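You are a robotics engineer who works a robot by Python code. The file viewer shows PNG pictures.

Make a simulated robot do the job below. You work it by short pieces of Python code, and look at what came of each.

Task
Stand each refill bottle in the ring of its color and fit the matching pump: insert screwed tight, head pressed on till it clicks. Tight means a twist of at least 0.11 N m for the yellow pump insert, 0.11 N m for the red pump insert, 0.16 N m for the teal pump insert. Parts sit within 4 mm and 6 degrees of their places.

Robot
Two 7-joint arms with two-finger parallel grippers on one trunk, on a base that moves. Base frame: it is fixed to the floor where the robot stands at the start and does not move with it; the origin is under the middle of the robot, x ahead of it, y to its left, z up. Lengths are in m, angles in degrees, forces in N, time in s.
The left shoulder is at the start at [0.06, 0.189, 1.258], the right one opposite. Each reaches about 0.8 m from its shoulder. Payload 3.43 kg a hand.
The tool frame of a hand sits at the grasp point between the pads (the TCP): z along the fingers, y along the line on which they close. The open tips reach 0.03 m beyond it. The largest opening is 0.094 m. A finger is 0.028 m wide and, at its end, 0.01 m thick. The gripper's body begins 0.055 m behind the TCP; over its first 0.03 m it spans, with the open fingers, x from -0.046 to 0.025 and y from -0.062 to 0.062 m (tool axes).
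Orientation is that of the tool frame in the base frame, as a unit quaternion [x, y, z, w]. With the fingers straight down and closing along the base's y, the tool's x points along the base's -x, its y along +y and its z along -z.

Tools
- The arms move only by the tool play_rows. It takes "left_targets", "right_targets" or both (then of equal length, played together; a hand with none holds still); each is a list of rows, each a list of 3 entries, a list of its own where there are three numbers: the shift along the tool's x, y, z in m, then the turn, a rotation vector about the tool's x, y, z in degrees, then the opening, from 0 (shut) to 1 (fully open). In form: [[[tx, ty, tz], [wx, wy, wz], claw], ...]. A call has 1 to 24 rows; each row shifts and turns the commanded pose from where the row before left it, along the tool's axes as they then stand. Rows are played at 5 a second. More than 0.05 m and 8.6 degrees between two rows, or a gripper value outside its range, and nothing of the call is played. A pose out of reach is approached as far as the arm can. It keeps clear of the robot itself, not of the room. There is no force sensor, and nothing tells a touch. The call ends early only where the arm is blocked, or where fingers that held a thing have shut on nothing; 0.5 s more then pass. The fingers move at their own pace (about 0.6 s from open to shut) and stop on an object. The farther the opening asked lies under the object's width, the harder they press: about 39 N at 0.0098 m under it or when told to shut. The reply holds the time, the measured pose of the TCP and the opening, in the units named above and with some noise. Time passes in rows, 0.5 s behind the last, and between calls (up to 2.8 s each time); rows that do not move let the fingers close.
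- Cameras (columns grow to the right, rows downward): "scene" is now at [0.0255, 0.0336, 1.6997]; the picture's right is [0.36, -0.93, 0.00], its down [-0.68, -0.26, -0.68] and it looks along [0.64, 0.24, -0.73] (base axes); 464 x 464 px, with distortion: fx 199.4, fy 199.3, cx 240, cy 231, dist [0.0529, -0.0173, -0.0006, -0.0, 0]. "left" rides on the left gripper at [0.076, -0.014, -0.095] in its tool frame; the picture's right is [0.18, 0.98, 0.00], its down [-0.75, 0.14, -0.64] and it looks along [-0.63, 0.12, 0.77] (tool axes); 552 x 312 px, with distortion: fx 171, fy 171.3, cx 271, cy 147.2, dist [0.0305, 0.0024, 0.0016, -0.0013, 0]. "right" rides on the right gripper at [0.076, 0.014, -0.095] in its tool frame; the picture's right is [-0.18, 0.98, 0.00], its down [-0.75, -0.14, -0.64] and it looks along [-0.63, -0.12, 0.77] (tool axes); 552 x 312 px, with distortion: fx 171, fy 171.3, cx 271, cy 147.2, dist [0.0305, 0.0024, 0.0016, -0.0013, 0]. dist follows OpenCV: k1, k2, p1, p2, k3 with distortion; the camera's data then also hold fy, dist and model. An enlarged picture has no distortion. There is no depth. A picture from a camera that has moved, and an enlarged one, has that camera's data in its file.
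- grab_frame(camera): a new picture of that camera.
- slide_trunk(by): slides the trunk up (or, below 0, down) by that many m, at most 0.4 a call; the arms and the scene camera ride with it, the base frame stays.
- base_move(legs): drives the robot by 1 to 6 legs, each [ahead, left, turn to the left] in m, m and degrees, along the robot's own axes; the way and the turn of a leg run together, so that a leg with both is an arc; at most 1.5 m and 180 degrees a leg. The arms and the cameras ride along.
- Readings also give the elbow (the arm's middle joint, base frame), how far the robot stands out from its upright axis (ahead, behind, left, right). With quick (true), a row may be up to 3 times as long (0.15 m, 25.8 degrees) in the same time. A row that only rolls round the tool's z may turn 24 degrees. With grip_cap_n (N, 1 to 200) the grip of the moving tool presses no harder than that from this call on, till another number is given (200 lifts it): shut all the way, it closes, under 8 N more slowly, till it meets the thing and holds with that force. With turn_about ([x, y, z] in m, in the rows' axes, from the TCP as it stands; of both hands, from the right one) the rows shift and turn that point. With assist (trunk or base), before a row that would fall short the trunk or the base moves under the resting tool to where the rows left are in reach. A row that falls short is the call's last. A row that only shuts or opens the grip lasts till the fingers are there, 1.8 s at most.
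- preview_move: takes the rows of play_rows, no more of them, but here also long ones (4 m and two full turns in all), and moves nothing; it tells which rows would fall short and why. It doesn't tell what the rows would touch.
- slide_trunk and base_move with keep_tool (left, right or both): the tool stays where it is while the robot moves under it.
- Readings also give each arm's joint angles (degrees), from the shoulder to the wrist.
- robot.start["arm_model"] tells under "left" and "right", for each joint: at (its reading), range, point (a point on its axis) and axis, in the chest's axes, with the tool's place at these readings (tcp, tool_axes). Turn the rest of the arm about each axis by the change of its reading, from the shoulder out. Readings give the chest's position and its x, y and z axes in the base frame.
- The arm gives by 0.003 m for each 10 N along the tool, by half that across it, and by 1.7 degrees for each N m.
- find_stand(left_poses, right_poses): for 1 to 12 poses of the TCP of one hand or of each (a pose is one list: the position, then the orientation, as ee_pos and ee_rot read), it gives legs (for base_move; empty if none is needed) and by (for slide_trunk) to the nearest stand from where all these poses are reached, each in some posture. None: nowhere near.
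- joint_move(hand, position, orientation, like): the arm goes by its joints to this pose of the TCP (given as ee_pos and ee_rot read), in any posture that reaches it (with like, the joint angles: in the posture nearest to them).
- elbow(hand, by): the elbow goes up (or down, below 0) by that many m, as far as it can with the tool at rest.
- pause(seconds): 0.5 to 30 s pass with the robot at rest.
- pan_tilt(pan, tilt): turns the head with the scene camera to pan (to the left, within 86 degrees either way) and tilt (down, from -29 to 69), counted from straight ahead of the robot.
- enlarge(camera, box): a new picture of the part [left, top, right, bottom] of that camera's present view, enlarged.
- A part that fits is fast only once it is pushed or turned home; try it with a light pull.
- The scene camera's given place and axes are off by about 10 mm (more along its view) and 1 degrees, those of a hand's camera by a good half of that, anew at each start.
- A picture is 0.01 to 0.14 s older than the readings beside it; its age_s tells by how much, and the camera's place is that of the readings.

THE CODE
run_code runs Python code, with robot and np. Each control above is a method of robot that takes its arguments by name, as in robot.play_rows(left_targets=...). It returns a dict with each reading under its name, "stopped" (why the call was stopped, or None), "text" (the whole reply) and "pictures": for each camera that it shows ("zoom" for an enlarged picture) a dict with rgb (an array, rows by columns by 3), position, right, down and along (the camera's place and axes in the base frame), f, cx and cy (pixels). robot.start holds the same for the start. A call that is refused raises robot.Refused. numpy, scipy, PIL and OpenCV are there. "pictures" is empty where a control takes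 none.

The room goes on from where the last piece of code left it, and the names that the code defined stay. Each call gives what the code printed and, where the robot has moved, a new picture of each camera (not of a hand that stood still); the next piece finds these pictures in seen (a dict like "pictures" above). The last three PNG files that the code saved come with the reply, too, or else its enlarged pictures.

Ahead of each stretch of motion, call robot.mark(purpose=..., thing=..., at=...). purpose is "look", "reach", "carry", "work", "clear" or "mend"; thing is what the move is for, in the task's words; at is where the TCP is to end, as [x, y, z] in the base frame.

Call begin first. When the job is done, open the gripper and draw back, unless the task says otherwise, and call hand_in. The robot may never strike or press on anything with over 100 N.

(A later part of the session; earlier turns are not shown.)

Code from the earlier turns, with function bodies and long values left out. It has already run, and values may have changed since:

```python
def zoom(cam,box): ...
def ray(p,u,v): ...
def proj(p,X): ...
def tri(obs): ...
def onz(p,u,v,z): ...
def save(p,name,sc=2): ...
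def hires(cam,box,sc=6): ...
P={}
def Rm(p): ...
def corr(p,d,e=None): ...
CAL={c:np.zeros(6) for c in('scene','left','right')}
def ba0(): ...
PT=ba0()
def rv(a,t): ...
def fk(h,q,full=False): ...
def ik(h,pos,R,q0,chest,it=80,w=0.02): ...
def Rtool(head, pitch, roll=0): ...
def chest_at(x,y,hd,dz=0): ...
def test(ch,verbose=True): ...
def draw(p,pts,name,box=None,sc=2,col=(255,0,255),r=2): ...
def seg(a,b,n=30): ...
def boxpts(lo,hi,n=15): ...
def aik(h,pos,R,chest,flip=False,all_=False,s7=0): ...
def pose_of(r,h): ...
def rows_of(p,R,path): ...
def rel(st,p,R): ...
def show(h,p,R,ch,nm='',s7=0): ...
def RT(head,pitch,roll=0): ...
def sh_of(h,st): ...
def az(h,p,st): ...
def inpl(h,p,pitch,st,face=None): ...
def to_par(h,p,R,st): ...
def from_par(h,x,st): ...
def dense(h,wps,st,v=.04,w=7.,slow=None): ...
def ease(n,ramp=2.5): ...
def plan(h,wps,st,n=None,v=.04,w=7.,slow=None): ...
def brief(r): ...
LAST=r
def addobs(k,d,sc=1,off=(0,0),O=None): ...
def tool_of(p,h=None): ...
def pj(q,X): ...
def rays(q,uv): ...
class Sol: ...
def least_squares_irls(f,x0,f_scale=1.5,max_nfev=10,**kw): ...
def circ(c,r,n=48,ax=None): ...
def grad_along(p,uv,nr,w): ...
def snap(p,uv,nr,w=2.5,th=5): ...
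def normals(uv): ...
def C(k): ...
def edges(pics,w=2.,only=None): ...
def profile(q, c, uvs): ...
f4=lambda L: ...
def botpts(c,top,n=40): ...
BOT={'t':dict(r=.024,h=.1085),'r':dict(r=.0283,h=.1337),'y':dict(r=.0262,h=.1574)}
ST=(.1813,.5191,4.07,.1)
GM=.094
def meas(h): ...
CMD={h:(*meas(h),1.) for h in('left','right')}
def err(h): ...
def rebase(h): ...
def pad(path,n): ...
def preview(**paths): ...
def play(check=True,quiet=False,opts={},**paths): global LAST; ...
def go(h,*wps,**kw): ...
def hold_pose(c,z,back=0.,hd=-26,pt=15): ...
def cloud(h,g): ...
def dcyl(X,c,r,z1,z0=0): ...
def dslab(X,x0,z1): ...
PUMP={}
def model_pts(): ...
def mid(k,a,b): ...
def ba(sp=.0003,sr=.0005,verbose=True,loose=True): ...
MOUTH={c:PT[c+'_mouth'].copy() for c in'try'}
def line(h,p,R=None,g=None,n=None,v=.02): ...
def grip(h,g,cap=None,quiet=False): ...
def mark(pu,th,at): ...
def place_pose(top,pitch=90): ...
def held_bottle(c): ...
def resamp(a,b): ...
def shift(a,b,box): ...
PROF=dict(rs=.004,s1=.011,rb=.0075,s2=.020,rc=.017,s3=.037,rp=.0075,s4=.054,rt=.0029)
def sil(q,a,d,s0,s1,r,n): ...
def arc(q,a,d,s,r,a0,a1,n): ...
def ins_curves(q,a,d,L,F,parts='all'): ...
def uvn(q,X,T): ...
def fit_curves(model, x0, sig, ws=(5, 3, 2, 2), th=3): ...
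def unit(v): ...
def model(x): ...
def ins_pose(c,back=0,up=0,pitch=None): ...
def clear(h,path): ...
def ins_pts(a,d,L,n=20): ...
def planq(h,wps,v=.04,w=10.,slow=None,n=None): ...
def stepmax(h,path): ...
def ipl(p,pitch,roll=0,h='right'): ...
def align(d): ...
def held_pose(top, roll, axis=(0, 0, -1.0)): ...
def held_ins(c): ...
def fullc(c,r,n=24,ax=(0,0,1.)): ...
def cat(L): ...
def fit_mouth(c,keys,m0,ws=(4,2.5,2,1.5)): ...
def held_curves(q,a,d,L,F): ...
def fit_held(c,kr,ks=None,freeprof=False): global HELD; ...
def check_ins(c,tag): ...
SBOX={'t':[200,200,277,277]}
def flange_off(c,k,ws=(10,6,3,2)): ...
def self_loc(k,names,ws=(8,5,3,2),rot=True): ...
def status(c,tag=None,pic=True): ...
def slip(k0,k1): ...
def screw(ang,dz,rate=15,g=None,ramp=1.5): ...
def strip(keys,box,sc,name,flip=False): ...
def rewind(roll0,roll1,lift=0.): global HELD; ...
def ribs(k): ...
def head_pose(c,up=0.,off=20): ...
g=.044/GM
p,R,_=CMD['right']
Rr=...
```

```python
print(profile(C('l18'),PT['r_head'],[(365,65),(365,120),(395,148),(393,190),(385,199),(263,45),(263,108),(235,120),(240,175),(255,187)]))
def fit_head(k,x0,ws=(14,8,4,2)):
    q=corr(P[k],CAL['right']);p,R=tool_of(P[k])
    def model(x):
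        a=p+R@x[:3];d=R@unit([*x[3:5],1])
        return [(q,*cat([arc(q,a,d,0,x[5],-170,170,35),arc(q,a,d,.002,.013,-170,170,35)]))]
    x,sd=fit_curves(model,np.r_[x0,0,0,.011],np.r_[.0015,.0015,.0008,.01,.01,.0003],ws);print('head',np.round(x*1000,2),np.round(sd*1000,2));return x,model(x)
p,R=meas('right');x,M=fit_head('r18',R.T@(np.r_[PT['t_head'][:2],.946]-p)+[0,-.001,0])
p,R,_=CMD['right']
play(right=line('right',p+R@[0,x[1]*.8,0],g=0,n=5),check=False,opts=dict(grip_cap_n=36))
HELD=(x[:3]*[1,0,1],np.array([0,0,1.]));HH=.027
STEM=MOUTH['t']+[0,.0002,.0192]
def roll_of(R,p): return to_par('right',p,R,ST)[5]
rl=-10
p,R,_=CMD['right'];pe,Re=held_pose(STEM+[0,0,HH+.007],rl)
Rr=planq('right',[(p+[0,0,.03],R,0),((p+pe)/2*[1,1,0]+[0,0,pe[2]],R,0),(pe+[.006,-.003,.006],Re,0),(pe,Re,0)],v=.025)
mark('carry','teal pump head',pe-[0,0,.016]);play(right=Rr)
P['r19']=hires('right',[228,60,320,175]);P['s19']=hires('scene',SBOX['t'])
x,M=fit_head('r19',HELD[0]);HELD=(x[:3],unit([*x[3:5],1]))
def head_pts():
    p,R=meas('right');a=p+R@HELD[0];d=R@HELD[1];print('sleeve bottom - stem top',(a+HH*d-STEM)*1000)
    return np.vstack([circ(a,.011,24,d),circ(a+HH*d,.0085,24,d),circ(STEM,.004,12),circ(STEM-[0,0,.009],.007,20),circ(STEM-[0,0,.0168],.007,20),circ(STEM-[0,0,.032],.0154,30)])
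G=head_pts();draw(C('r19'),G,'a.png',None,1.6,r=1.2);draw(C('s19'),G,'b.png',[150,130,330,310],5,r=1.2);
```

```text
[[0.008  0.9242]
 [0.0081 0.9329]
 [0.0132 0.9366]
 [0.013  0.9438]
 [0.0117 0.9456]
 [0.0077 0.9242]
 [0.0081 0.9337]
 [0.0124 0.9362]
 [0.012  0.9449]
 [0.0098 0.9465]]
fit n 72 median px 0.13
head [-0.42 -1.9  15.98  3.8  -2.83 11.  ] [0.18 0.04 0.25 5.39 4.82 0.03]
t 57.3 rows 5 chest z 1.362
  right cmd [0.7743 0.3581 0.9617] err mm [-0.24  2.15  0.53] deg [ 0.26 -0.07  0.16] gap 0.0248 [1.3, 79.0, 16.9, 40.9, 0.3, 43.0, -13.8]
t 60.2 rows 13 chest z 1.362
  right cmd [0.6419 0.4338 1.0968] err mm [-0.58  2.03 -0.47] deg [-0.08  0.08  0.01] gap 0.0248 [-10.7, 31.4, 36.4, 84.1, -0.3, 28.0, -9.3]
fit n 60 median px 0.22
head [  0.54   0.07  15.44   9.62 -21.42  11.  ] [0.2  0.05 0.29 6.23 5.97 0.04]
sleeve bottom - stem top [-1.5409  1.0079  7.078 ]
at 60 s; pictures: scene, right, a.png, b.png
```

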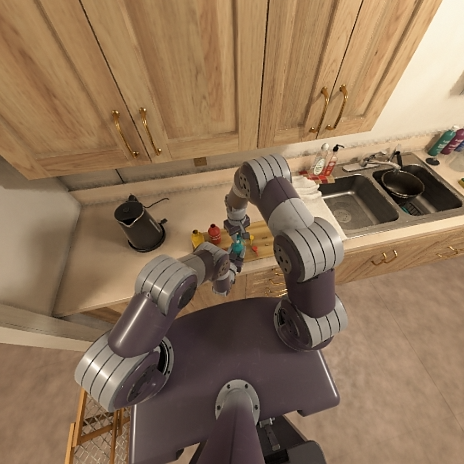

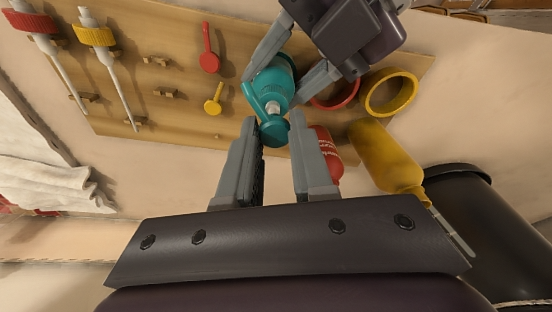

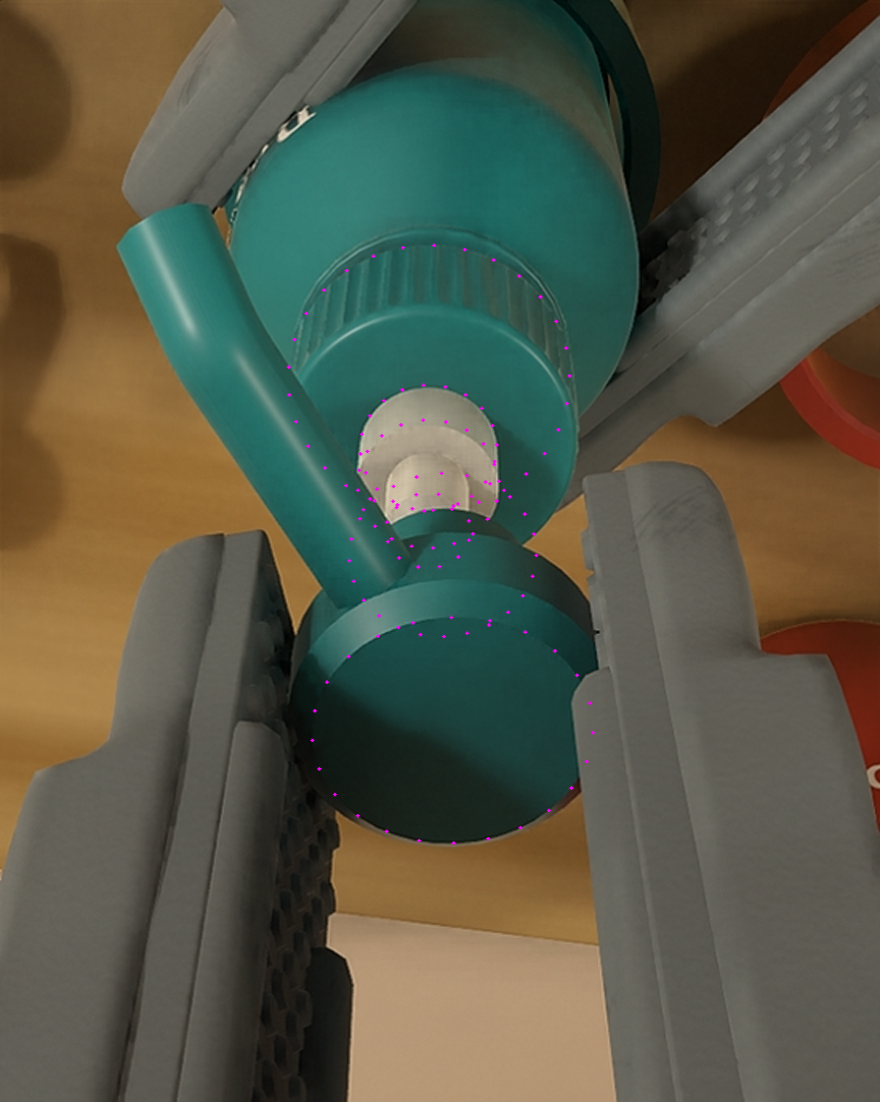

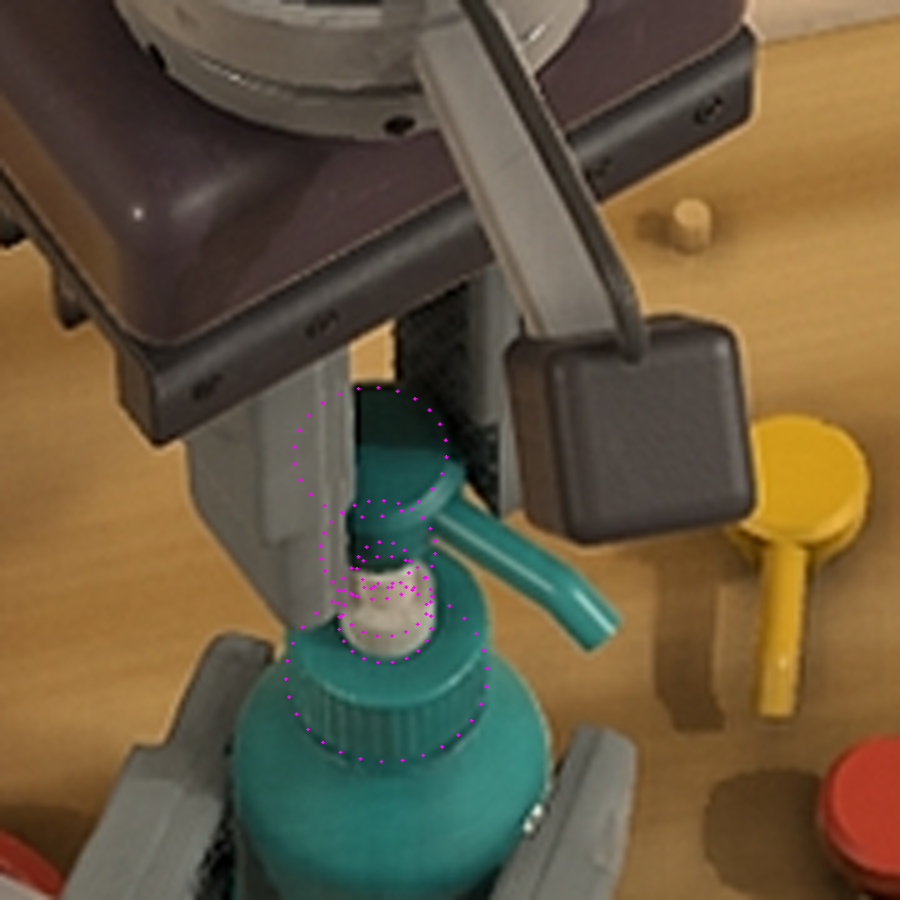

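```python
f27=lambda L:[((u+.5)/2.7-.5+90,(v+.5)/2.7-.5+30) for u,v in L]
print(profile(C('l2'),PT['r_head'],f27([(1271,207),(1430,238),(1427,345),(1472,390),(1468,465),(1455,477)])))
def fit_head(k,x0,ws=(14,8,4,2),hsig=1e-5):
    q=corr(P[k],CAL['right']);p,R=tool_of(P[k])
    def model(x):
        a=p+R@x[:3];d=R@unit([*x[3:5],1])
        return [(q,*cat([arc(q,a,d,0,.011,-170,170,35),arc(q,a,d,.002,.013,-75,75,16),arc(q,a,d,x[5],.008,-50,50,16)]))]
    x,sd=fit_curves(model,np.r_[x0,0,0,HH],np.r_[.0015,.0015,.0008,.01,.01,hsig],ws);print('head',np.round(x*1000,2),np.round(sd*1000,2));return x,model(x)
HH=.022
x18,M=fit_head('r18',np.array([-.0004,-.0019,.016]),hsig=.002)
x,M=fit_head('r19',HELD[0],hsig=.002)
def fit_stem(k,s0,ws=(10,6,3,2),zs=.0005):
    q=corr(P[k],CAL['right']);dn=np.array([0,0,-1.]);F=PROF
    model=lambda x:[(q,*cat([arc(q,x,dn,F['s1'],F['rs'],-70,70,9),arc(q,x,dn,F['s2'],F['rb'],-80,80,15),arc(q,x,dn,F['s3'],F['rc'],-70,70,15),sil(q,x,dn,.002,.007,F['rs'],3),sil(q,x,dn,.010,.015,F['rb'],4)]))]
    x,sd=fit_curves(model,np.array(s0),np.array([.003,.003,zs]),ws);print('stem',x,np.round((x-s0)*1000,2),np.round(sd*1000,2));return x,model(x)
s,M2=fit_stem('r19',STEM)
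p,R=tool_of(P['r19']);print('sleeve-stem',(p+R@(x[:3]+x[5]*unit([*x[3:5],1]))-s)*1000)
draw(C('r19'),np.vstack([M[0][1],M2[0][1]]),'a.png',[150,120,420,560],2.6,r=1.2);
```

```text
[[0.0076 0.9241]
 [0.0079 0.9236]
 [0.0081 0.9334]
 [0.0129 0.9367]
 [0.0129 0.944 ]
 [0.0116 0.9454]]
fit n 70 median px 0.04
head [-0.46 -1.91 16.01  0.4  -3.03 21.9 ] [0.17 0.04 0.24 5.64 4.16 0.26]
fit n 60 median px 0.08
head [  0.43   0.04  15.58   3.42 -24.49  21.93] [0.2  0.05 0.3  6.24 4.26 0.3 ]
fit n 46 median px 0.3
stem [0.6416 0.4338 1.0491] [-0.69 -0.23  2.22] [0.26 0.08 0.62]
sleeve-stem [-0.5805  1.3775  9.7927]
at 60 s; pictures: a.png
```

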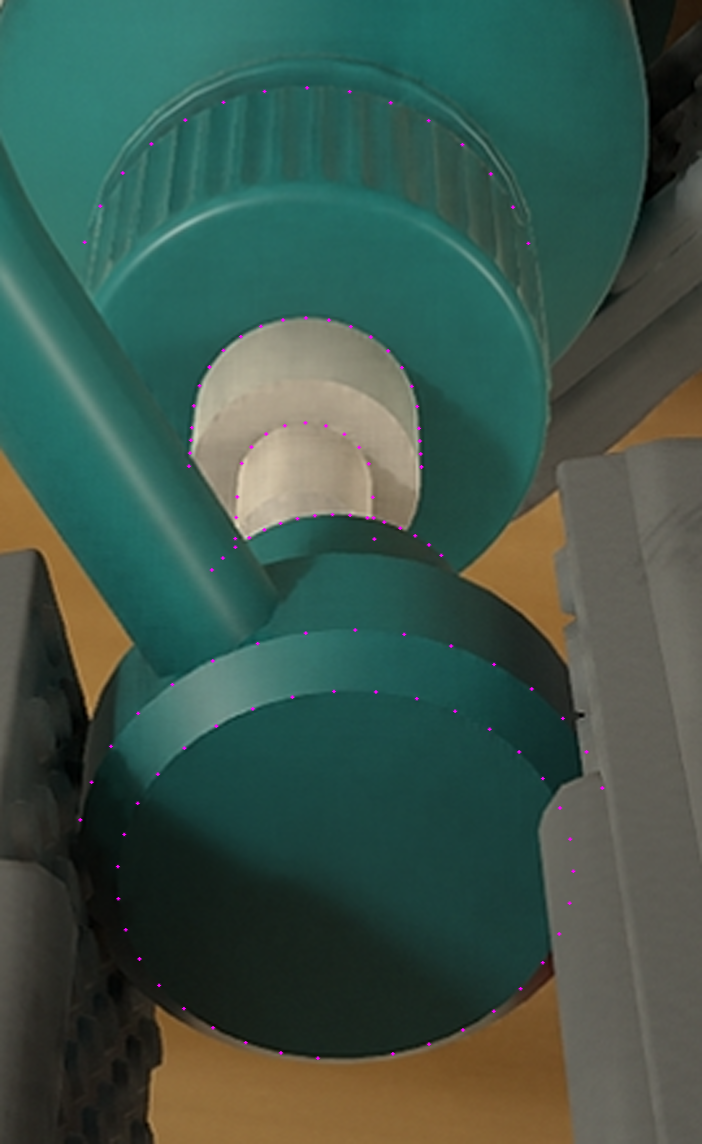

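```python
HELD=(x[:3],unit([*x[3:5],1]))
def fit_top(kl,ks,s0):
    ql,qs=C(kl),C(ks);dn=np.array([0,0,-1.]);F=PROF
    def model(x):
        return [(ql,*cat([arc(ql,x,dn,F['s3'],F['rc']-.0003,-80,80,21),sil(ql,x,dn,.024,.031,F['rc'],4)])),(qs,*cat([arc(qs,x,dn,F['s2'],F['rb'],-80,80,11),arc(qs,x,dn,F['s2']+.0008,F['rc']-.0003,100,260,15),arc(qs,x,dn,.001,F['rs'],130,230,5)]))]
    x,sd=fit_curves(model,np.array(s0),np.array([.003]*3),(6,4,3,2));print('top',x,np.round((x-s0)*1000,2),np.round(sd*1000,2));return x,model(x)
s2,M=fit_top('l18','s18',STEM)
draw(C('l18'),M[0][1],'b.png',[560,620,790,760],4,r=1.5)
p,R,_=CMD['right'];R2=held_pose(STEM,rl)[1];tip=HELD[0]+HH*HELD[1]
play(right=line('right',p+R@tip-R2@tip+[.0012,-.0013,-.0085],R2,n=3))
P['r20']=hires('right',[228,60,320,175])
def rel_stem(k,z):
    # stem's place seen from the hand, with its height held at z
    q=corr(P[k],CAL['right']);dn=np.array([0,0,-1.]);F=PROF
    model=lambda x:[(q,*cat([arc(q,np.r_[x,z],dn,F['s2'],F['rb'],-70,70,21),arc(q,np.r_[x,z],dn,F['s3'],F['rc'],-60,60,11)]))]
    x,sd=fit_curves(model,STEM[:2].copy(),np.array([.003]*2),(12,8,4,2));p,R=tool_of(P[k]);d=p+R@(HELD[0]+HH*HELD[1])-np.r_[x,z]
    print('stem seen',np.round((x-STEM[:2])*1000,2),'sleeve-stem',np.round(d*1000,2));draw(q,model(x)[0][1],'a.png',[130,120,430,560],2.4,r=1.2);return d
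d=rel_stem('r20',s2[2])
```

```text
fit n 63 median px 0.34
top [0.6424 0.4333 1.0472] [ 0.18 -0.7   0.34] [0.14 0.07 0.13]
t 61.1 rows 3 chest z 1.362
  right cmd [0.6433 0.4316 1.0883] err mm [0.99 1.5  1.35] deg [-0.18  0.15 -0.01] gap 0.0248 [-9.6, 33.1, 36.4, 82.9, 2.8, 27.8, -13.2]
fit n 29 median px 0.27
stem seen [ 0.47 -0.68] sleeve-stem [ 0.97 -0.06  4.92]
at 61 s; pictures: scene, right, b.png, a.png
```

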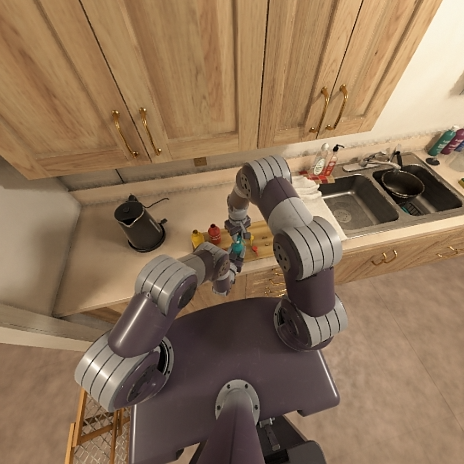

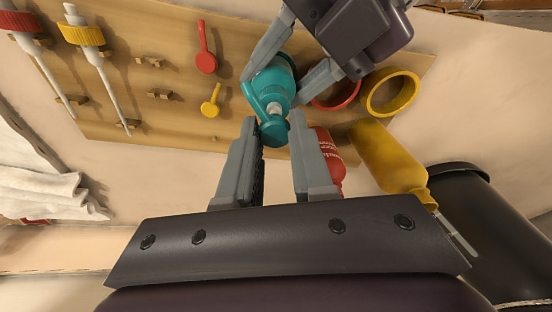

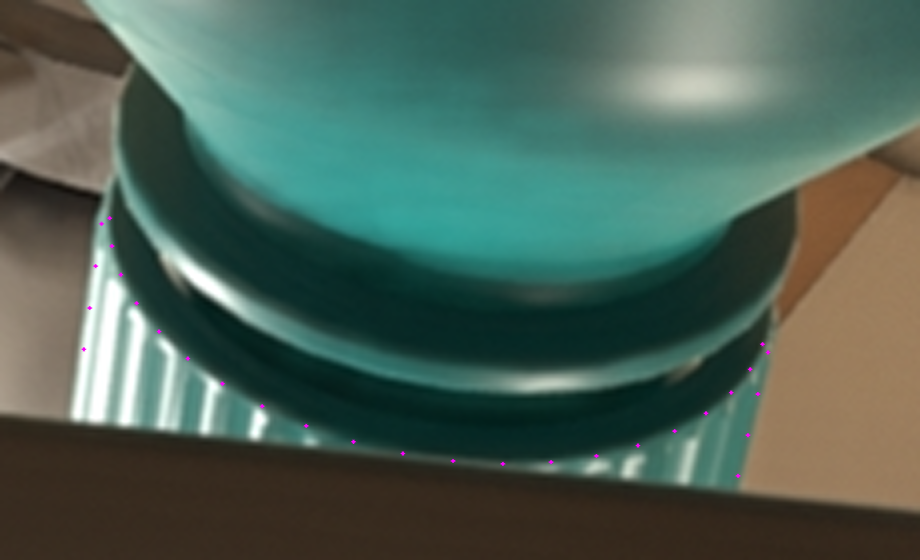

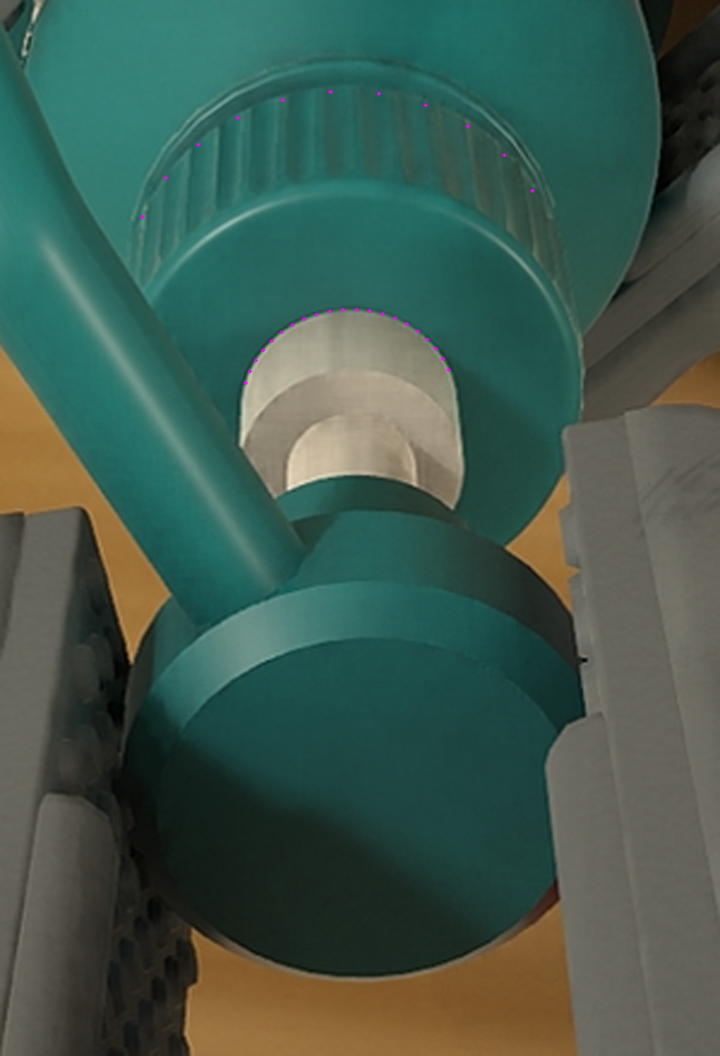

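```python
STEM=s2.copy()
def hstat(tag=None):
    p,R=meas('right');tip=HELD[0]+HH*HELD[1];e=err('right');el=err('left')
    print('t %.1f head depth cmd %.2f meas %.2f | R err'%(LAST['time_s'],(STEM-CMD['right'][0]-CMD['right'][1]@tip)[2]*1000,(STEM-p-R@tip)[2]*1000),np.round(e[0],2),np.round(e[1],2),'| L err',np.round(el[0],2),np.round(el[1],2),'gap',LAST['right_finger_gap'])
    if tag:
        P['r'+tag]=hires('right',[228,60,320,175]);fit_head('r'+tag,HELD[0]);return rel_stem('r'+tag,STEM[2])
mark('work','teal pump head',CMD['right'][0]-[0,0,.014])
play(right=line('right',CMD['right'][0]+[-.0005,.0001,-.0095],n=4),quiet=True);hstat('21');
```

```text
t 62.2 head depth cmd 5.93 meas 4.10 | R err [0.86 1.21 1.83] [-0.15  0.17 -0.04] | L err [-0.64  0.8  -0.45] [ 0.07  0.3  -0.21] gap 0.0248
fit n 59 median px 0.12
head [  0.36   0.04  15.68   1.25 -22.64  22.  ] [0.13 0.04 0.2  2.46 4.58 0.01]
fit n 32 median px 0.23
stem seen [-0.01 -0.25] sleeve-stem [ 0.63  0.03 -4.1 ]
at 62 s; pictures: scene, right, a.png
```

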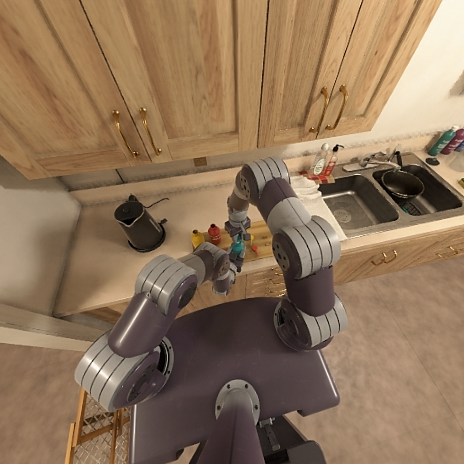

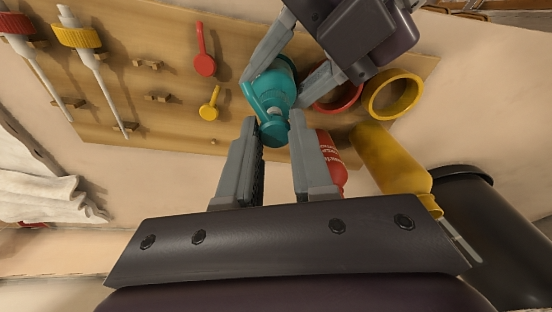

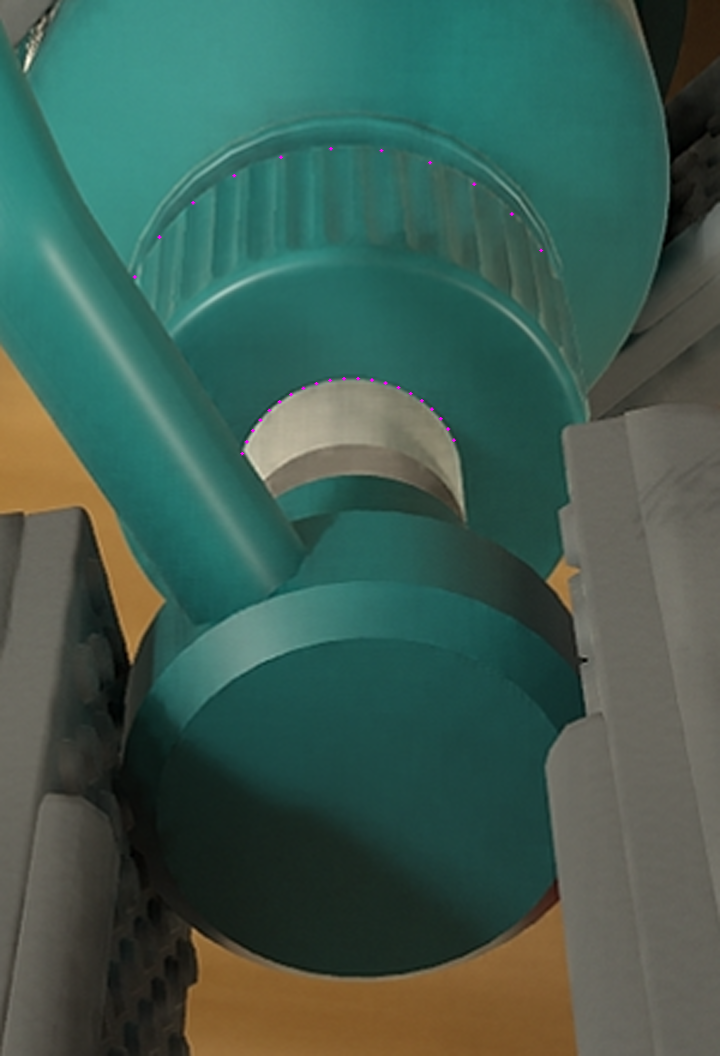

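```python
play(right=line('right',CMD['right'][0]+[-.0003,0,-.010],n=5),quiet=True);hstat('22');
```

```text
t 63.2 head depth cmd 15.93 meas 10.03 | R err [2.41 2.27 5.9 ] [-0.07  0.22 -0.1 ] | L err [-0.56  0.79 -0.52] [ 0.07  0.28 -0.21] gap 0.0248
fit n 60 median px 0.04
head [  0.39   0.04  15.63   2.18 -24.33  22.  ] [0.13 0.04 0.2  2.45 4.18 0.01]
fit n 30 median px 0.37
stem seen [1.04 0.78] sleeve-stem [  0.81   0.11 -10.03]
at 63 s; pictures: scene, right, a.png
```

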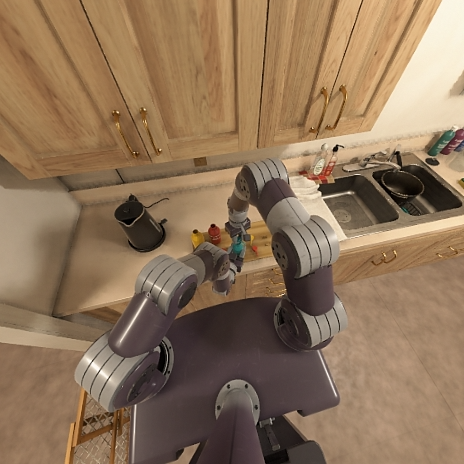

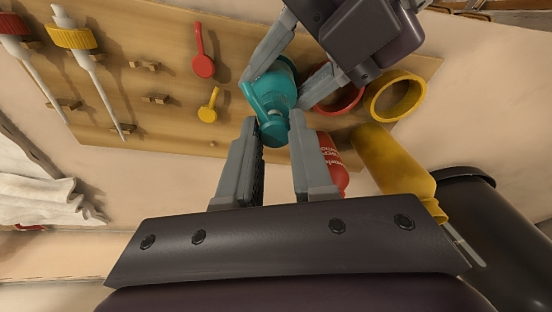

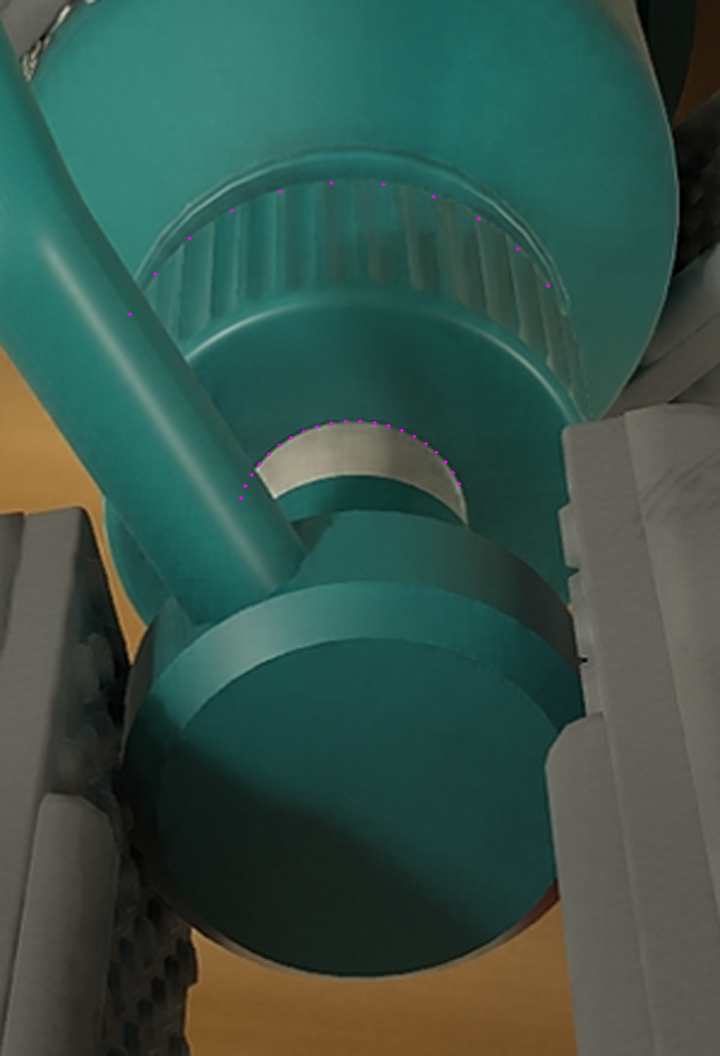

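```python
def seat(k,d0=.009):
    q=corr(P[k],CAL['right']);p,R=tool_of(P[k]);x,_=fit_head(k,HELD[0],(8,4,2));a=p+R@x[:3];d=R@unit([*x[3:5],1]);F=PROF
    model=lambda y:[(q,*arc(q,a+(HH-y[0])*d+y[1]*R[:,1],d,F['s2'],F['rb'],-55,55,21))]
    y,sd=fit_curves(model,np.array([d0,0]),np.array([.005,.001]),(12,8,4,2));print(k,'coaxial depth mm',np.round(y*1000,2))
seat('r21',.004);seat('r22')
play(right=line('right',CMD['right'][0]+[-.0003,-.0003,-.004],n=3),quiet=True);hstat('23');seat('r23')
```

```text
fit n 59 median px 0.11
head [  0.38   0.04  15.66   1.3  -21.9   22.  ] [0.13 0.04 0.2  2.54 4.75 0.01]
fit n 23 median px 0.03
r21 coaxial depth mm [2.87 0.05]
fit n 60 median px 0.08
head [  0.39   0.04  15.64   2.03 -24.44  22.  ] [0.13 0.04 0.2  2.44 4.19 0.01]
fit n 23 median px 0.01
r22 coaxial depth mm [8.52 0.12]
t 64.0 head depth cmd 19.93 meas 10.21 | R err [2.52 2.34 9.72] [ 0.04  0.16 -0.11] | L err [-0.38  0.02  0.27] [ 0.12  0.11 -0.33] gap 0.0248
fit n 61 median px 0.12
head [  0.38   0.05  15.65   1.5  -22.8   22.  ] [0.13 0.04 0.2  2.45 4.19 0.01]
fit n 30 median px 0.29
stem seen [0.86 0.63] sleeve-stem [  0.83   0.1  -10.21]
fit n 61 median px 0.13
head [  0.37   0.05  15.66   1.65 -22.46  22.  ] [0.13 0.04 0.2  2.45 4.16 0.01]
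fit n 23 median px 0.03
r23 coaxial depth mm [8.57 0.05]
at 64 s; pictures: scene, a.png
```

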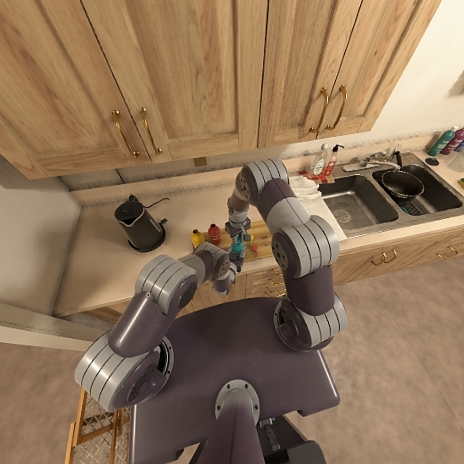

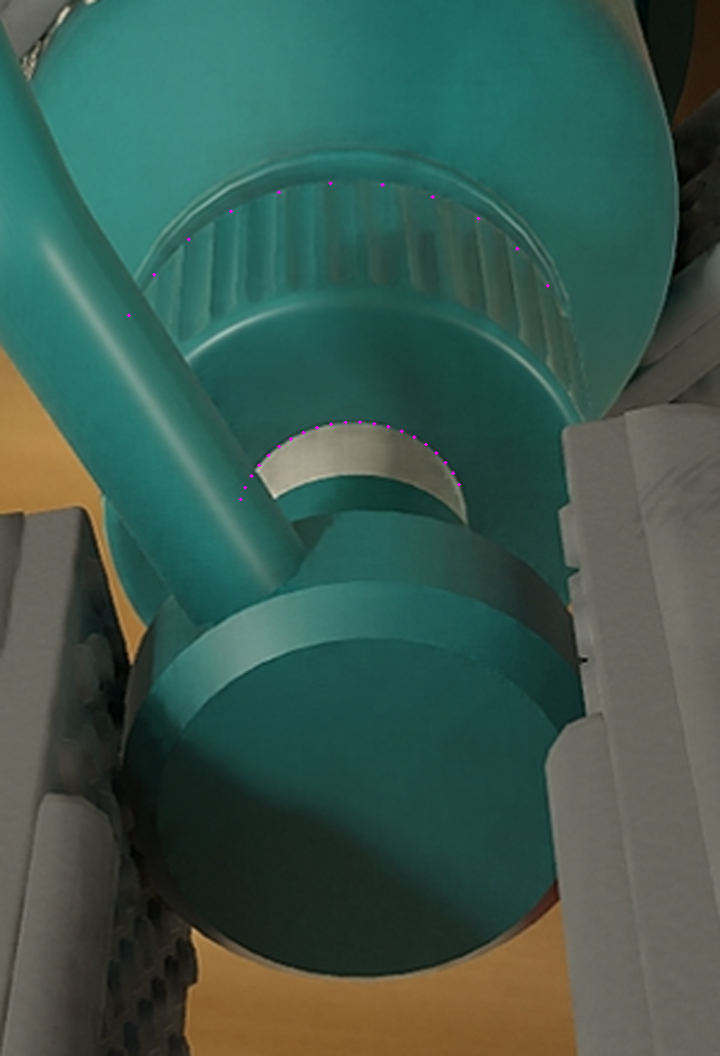

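```python
play(right=line('right',CMD['right'][0]+[0,0,.012],n=4),quiet=True);hstat('24');seat('r24')
```

```text
t 65.0 head depth cmd 7.93 meas 8.68 | R err [ 1.23  1.92 -0.75] [ 0.05  0.14 -0.05] | L err [-0.69 -0.17  1.21] [ 0.41  0.05 -0.42] gap 0.0248
fit n 60 median px 0.1
head [  0.38   0.03  15.64   2.84 -23.16  22.  ] [0.13 0.04 0.2  2.54 4.44 0.01]
fit n 30 median px 0.39
stem seen [0.31 0.46] sleeve-stem [ 0.11 -0.14 -8.68]
fit n 60 median px 0.07
head [  0.36   0.03  15.66   2.87 -23.09  22.  ] [0.13 0.04 0.2  2.54 4.46 0.01]
fit n 22 median px 0.05
r24 coaxial depth mm [8.65 0.11]
at 65 s; pictures: scene, a.png
```

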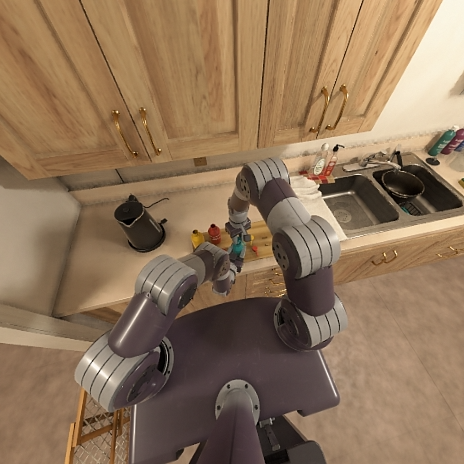

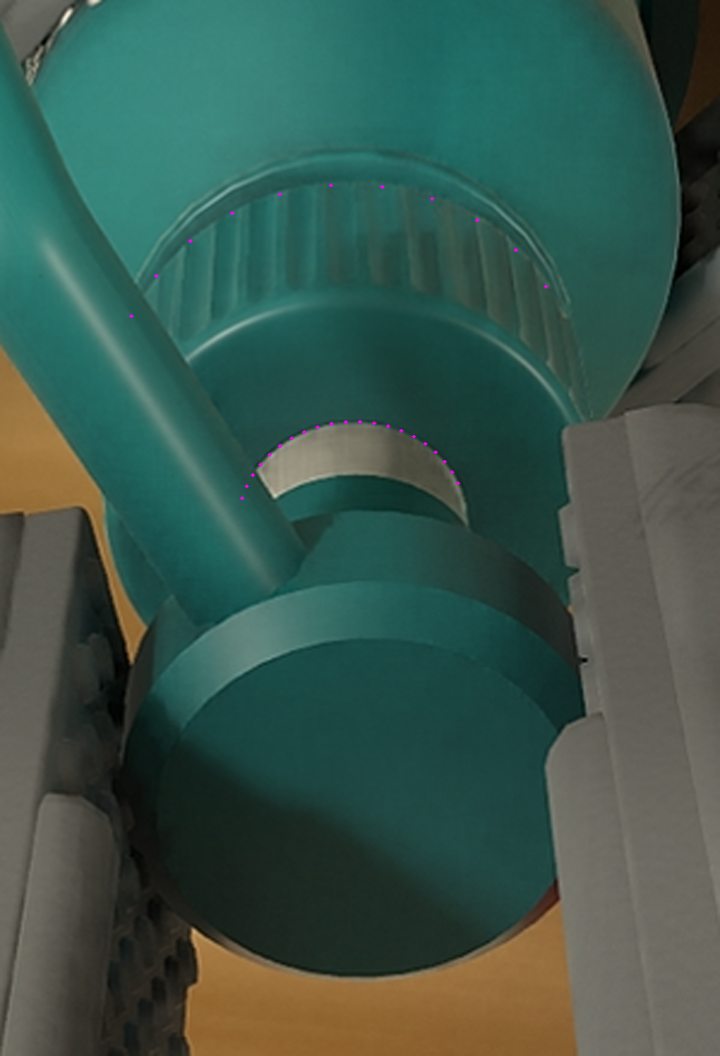

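```python
PUMP['t']=225;MOUTH['t']=np.r_[STEM[:2],MOUTH['t'][2]];BOT['t']['r']=.0246;BOT['r']['r']=.0288;BOT['y']['r']=.0267
HZ={'r':.996,'y':1.02};GL={'r':.070/GM,'y':.066/GM}
for hd in(-26,-32,-38): clear('left',[(*hold_pose(PT['r_ring'],HZ['r'],b,hd),GL['r']) for b in(.06,.04,.02,0)])
OFF=np.array([.0003,.0011,.0002])
def next_bottle(prev,c,hd0,hd,z0):
    g=.045/GM;p,R,_=CMD['right'];m=PT[c+'_mouth']-OFF;gl=(2*BOT[prev]['r']+.013)/GM
    sv=dict(CMD);CMD['right']=(p,R,g);CMD['left']=(*CMD['left'][:2],gl)
    Rr=planq('right',[(p+[.002,.001,.027],R,g),(*ipl((p+m)/2*[1,1,0]+[0,0,m[2]+.062],88),g),(*ipl(m+[-.002,-.001,.045],PIT[c]),g),(m+[0,0,-.006]-.0215*ipl(m,PIT[c])[1][:,2],ipl(m,PIT[c])[1],g)],v=.022,w=7)
    L=planq('left',[(*hold_pose(PT[prev+'_ring'],z0+.003,.05,hd0),gl),(*hold_pose(PT[c+'_ring'],HZ[c],.068,hd),GL[c])],n=len(Rr))
    print(stepmax('right',Rr),stepmax('left',L));CMD.update(sv);clear('right',Rr[1:]);clear('left',L)
    return dict(right=[(p,R,g)],left=[(*CMD['left'][:2],gl)]),dict(right=Rr,left=L)
PIT={'r':90,'y':84}
op,mv=next_bottle('t','r',-26,-32,.974);print(preview(**mv))
```

```text
left {'tbot': (0.0124, 3, 'finger'), 'tpump': (0.0202, 3, 'finger')}
left {'counter': (0.0235, 3, 'body'), 'tbot': (0.015, 3, 'finger'), 'tpump': (0.0226, 3, 'finger')}
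left {'counter': (0.0197, 3, 'body'), 'tbot': (0.0183, 3, 'finger')}
(12, np.float64(0.025873962896143982), np.float64(2.602067516301993)) (12, np.float64(0.019618607909007373), np.float64(1.5835654550878802))
right {'tpump': (0.0063, 0, 'finger'), 'rbot': (0.0094, 9, 'finger')}
left {'counter': (0.0142, 0, 'body'), 'tring': (0.0086, 0, 'finger'), 'tbot': (0.0036, 1, 'finger'), 'tpump': (0.0127, 1, 'finger'), 'rring': (0.0129, 0, 'finger')}
every row is in reach
at 65 s; pictures: scene
```

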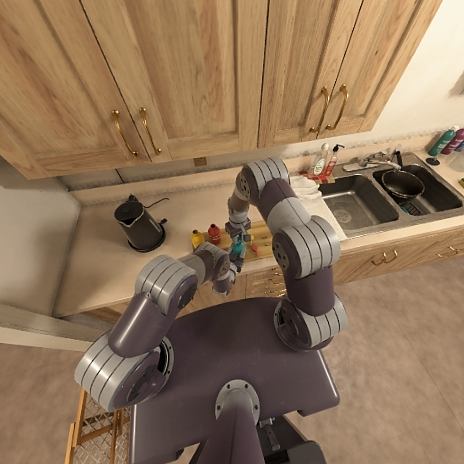

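```python
def next_bottle(prev,c,hd0,hd,z0):
    g=.045/GM;p,R,_=CMD['right'];m=PT[c+'_mouth']-OFF;gl=(2*BOT[prev]['r']+.016)/GM
    sv=dict(CMD);CMD['right']=(p,R,g);CMD['left']=(*CMD['left'][:2],gl)
    Rr=planq('right',[(p+[.001,.0005,.027],R,g),(*ipl((p+m)/2*[1,1,0]+[0,0,m[2]+.062],88),g),(*ipl(m+[-.002,-.001,.045],PIT[c]),g),(m+[0,0,-.006]-.0215*ipl(m,PIT[c])[1][:,2],ipl(m,PIT[c])[1],g)],v=.022,w=7)
    L=planq('left',[(*hold_pose(PT[prev+'_ring'],z0,b,hd0),gl) for b in(.018,.036,.055)]+[(*hold_pose(PT[c+'_ring'],HZ[c],.068,hd),GL[c])],n=len(Rr))
    print(stepmax('right',Rr),stepmax('left',L));CMD.update(sv);clear('right',Rr[1:]);clear('left',L)
    return dict(right=[(p,R,g)],left=[(*CMD['left'][:2],gl)]),dict(right=Rr,left=L)
op,mv=next_bottle('t','r',-26,-26,.974)
mark('clear','teal pump head',CMD['right'][0]+[0,0,.027]);play(check=False,quiet=True,**op)
mark('reach','red refill bottle',mv['right'][-1][0]);play(**mv)
def neck_in_hand(c,k):
    q=corr(P[k],CAL['right']);p,R=tool_of(P[k]);dn=np.array([0,0,-1.]);m=PT[c+'_mouth']
    model=lambda x:[(q,*cat([arc(q,x,dn,.0003,.012,110,250,20),arc(q,x,dn,0,.011,-70,70,20),arc(q,x,dn,.0171,.0146,-60,60,14)]))]
    x,sd=fit_curves(model,m.copy(),np.array([.002,.002,.0005]),(14,9,5,3,2));h=R.T@(x-p);print('neck in hand mm',np.round(h*1000,2),'vs map',np.round((x-m)*1000,2))
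    draw(q,model(x)[0][1],'a.png',None,1.3,r=1.2);return h
P['r25']=hires('right',[228,60,320,175]);h=neck_in_hand('r','r25')
```

```text
(12, np.float64(0.02601184742577877), np.float64(2.588907474381032)) (12, np.float64(0.01811837206181075), np.float64(0.30527415819762294))
right {'tpump': (0.0061, 0, 'finger'), 'rbot': (0.0094, 9, 'finger')}
left {'counter': (0.0131, 0, 'body'), 'tring': (0.0087, 0, 'finger'), 'tbot': (0.0076, 1, 'finger'), 'tpump': (0.0167, 1, 'finger'), 'rring': (0.0123, 0, 'finger')}
t 69.3 rows 12 chest z 1.361
  right cmd [0.7345 0.5339 1.068 ] err mm [ 2.06  2.78 -1.23] deg [ 0.13  0.15 -0.12] gap 0.0455 [-18.6, 60.6, 19.8, 52.4, 0.1, 47.1, 0.2]
  left cmd [0.5637 0.5504 1.0167] err mm [-0.29  0.71  1.7 ] deg [0.27 0.1  0.18] gap 0.0709 [-29.5, 55.3, 67.9, 79.0, -0.3, -97.1, -0.4]
fit n 56 median px 0.68
neck in hand mm [ 3.08 -0.56 12.2 ] vs map [-0.91  0.02  1.88]
at 69 s; pictures: scene, right, left, a.png
```

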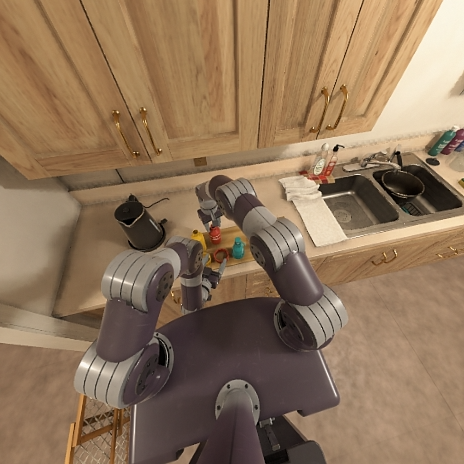

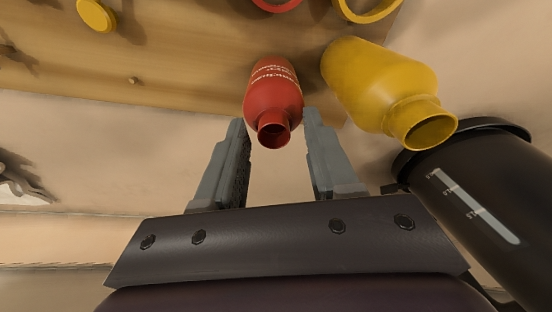

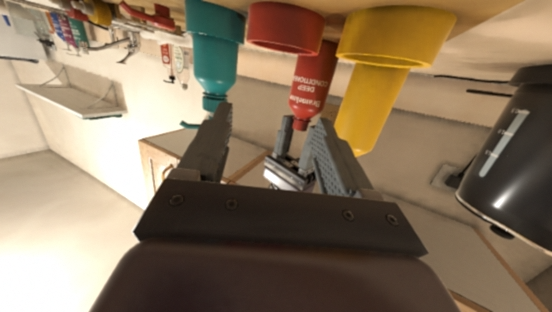

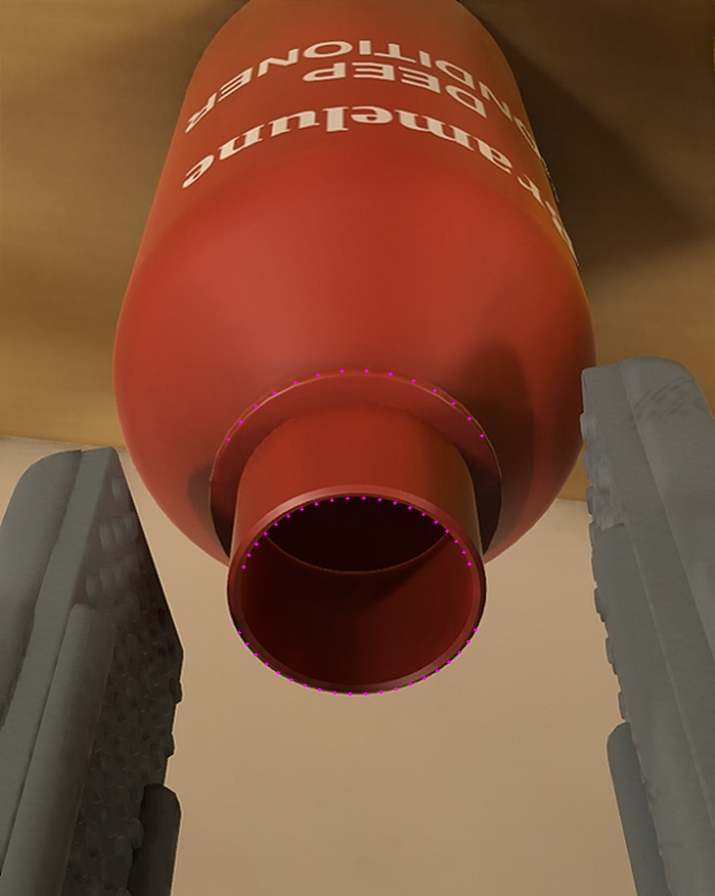

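```python
def carry_bottle(c,h,tag,d=(0,0,0)):
    global HELD
    p,R,_=CMD['right'];play(right=line('right',p+R@np.array(d),g=0,n=4),check=False,opts=dict(grip_cap_n=25))
    p,R=meas('right');HELD=(R.T@(PT[c+'_mouth']-p)*[1,0,1],R.T@np.array([0,0,-1.]));print(HELD)
    m=PT[c+'_mouth']-OFF;top=np.r_[PT[c+'_ring'][:2],PT[c+'_mouth'][2]]-OFF;u=unit(top-m);pp=lambda t:place_pose(t,PIT[c])
    mark('carry',NAME[c]+' refill bottle',pp(top)[0])
    play(right=go('right',(*pp(m+.003*u+[0,0,.033]),0),(*pp((top+m)/2+[0,0,.047]),0),(*pp(top+[0,0,.037]),0),v=.025))
    P['r'+tag]=hires('right',[215,25,345,165]);P['l'+tag]=hires('left',[225,0,345,195])
    G=held_bottle(c);draw(C('r'+tag),G,'a.png',None,1.2,r=1.2);draw(C('l'+tag),G,'b.png',None,1,r=1.2)
NAME={'t':'teal','r':'red','y':'yellow'};OFF=np.array([.0006,.0016,0])
carry_bottle('r',h,'26',(.001,-.0004,-.001))
```

```text
t 71.2 rows 4 chest z 1.361
  right cmd [0.7337 0.5332 1.069 ] err mm [1.24 1.   0.45] deg [ 0.17  0.33 -0.13] gap 0.0234 [-18.4, 60.1, 20.0, 53.0, 0.2, 47.1, -0.1]
(array([-0.0002,  0.    ,  0.0168]), array([-0.0041, -0.005 ,  1.    ]))
t 73.3 rows 8 chest z 1.361
  right cmd [0.6323 0.5148 1.1064] err mm [-0.09  0.67 -0.66] deg [ 0.13  0.45 -0.28] gap 0.0233 [-21.3, 33.6, 33.9, 80.7, 0.5, 32.1, -0.3]
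top [0.6323 0.5156 1.089 ] bottom [0.632  0.5156 0.9553] ring [0.6331 0.5165 0.9488]
at 73 s; pictures: scene, right, a.png, b.png
```

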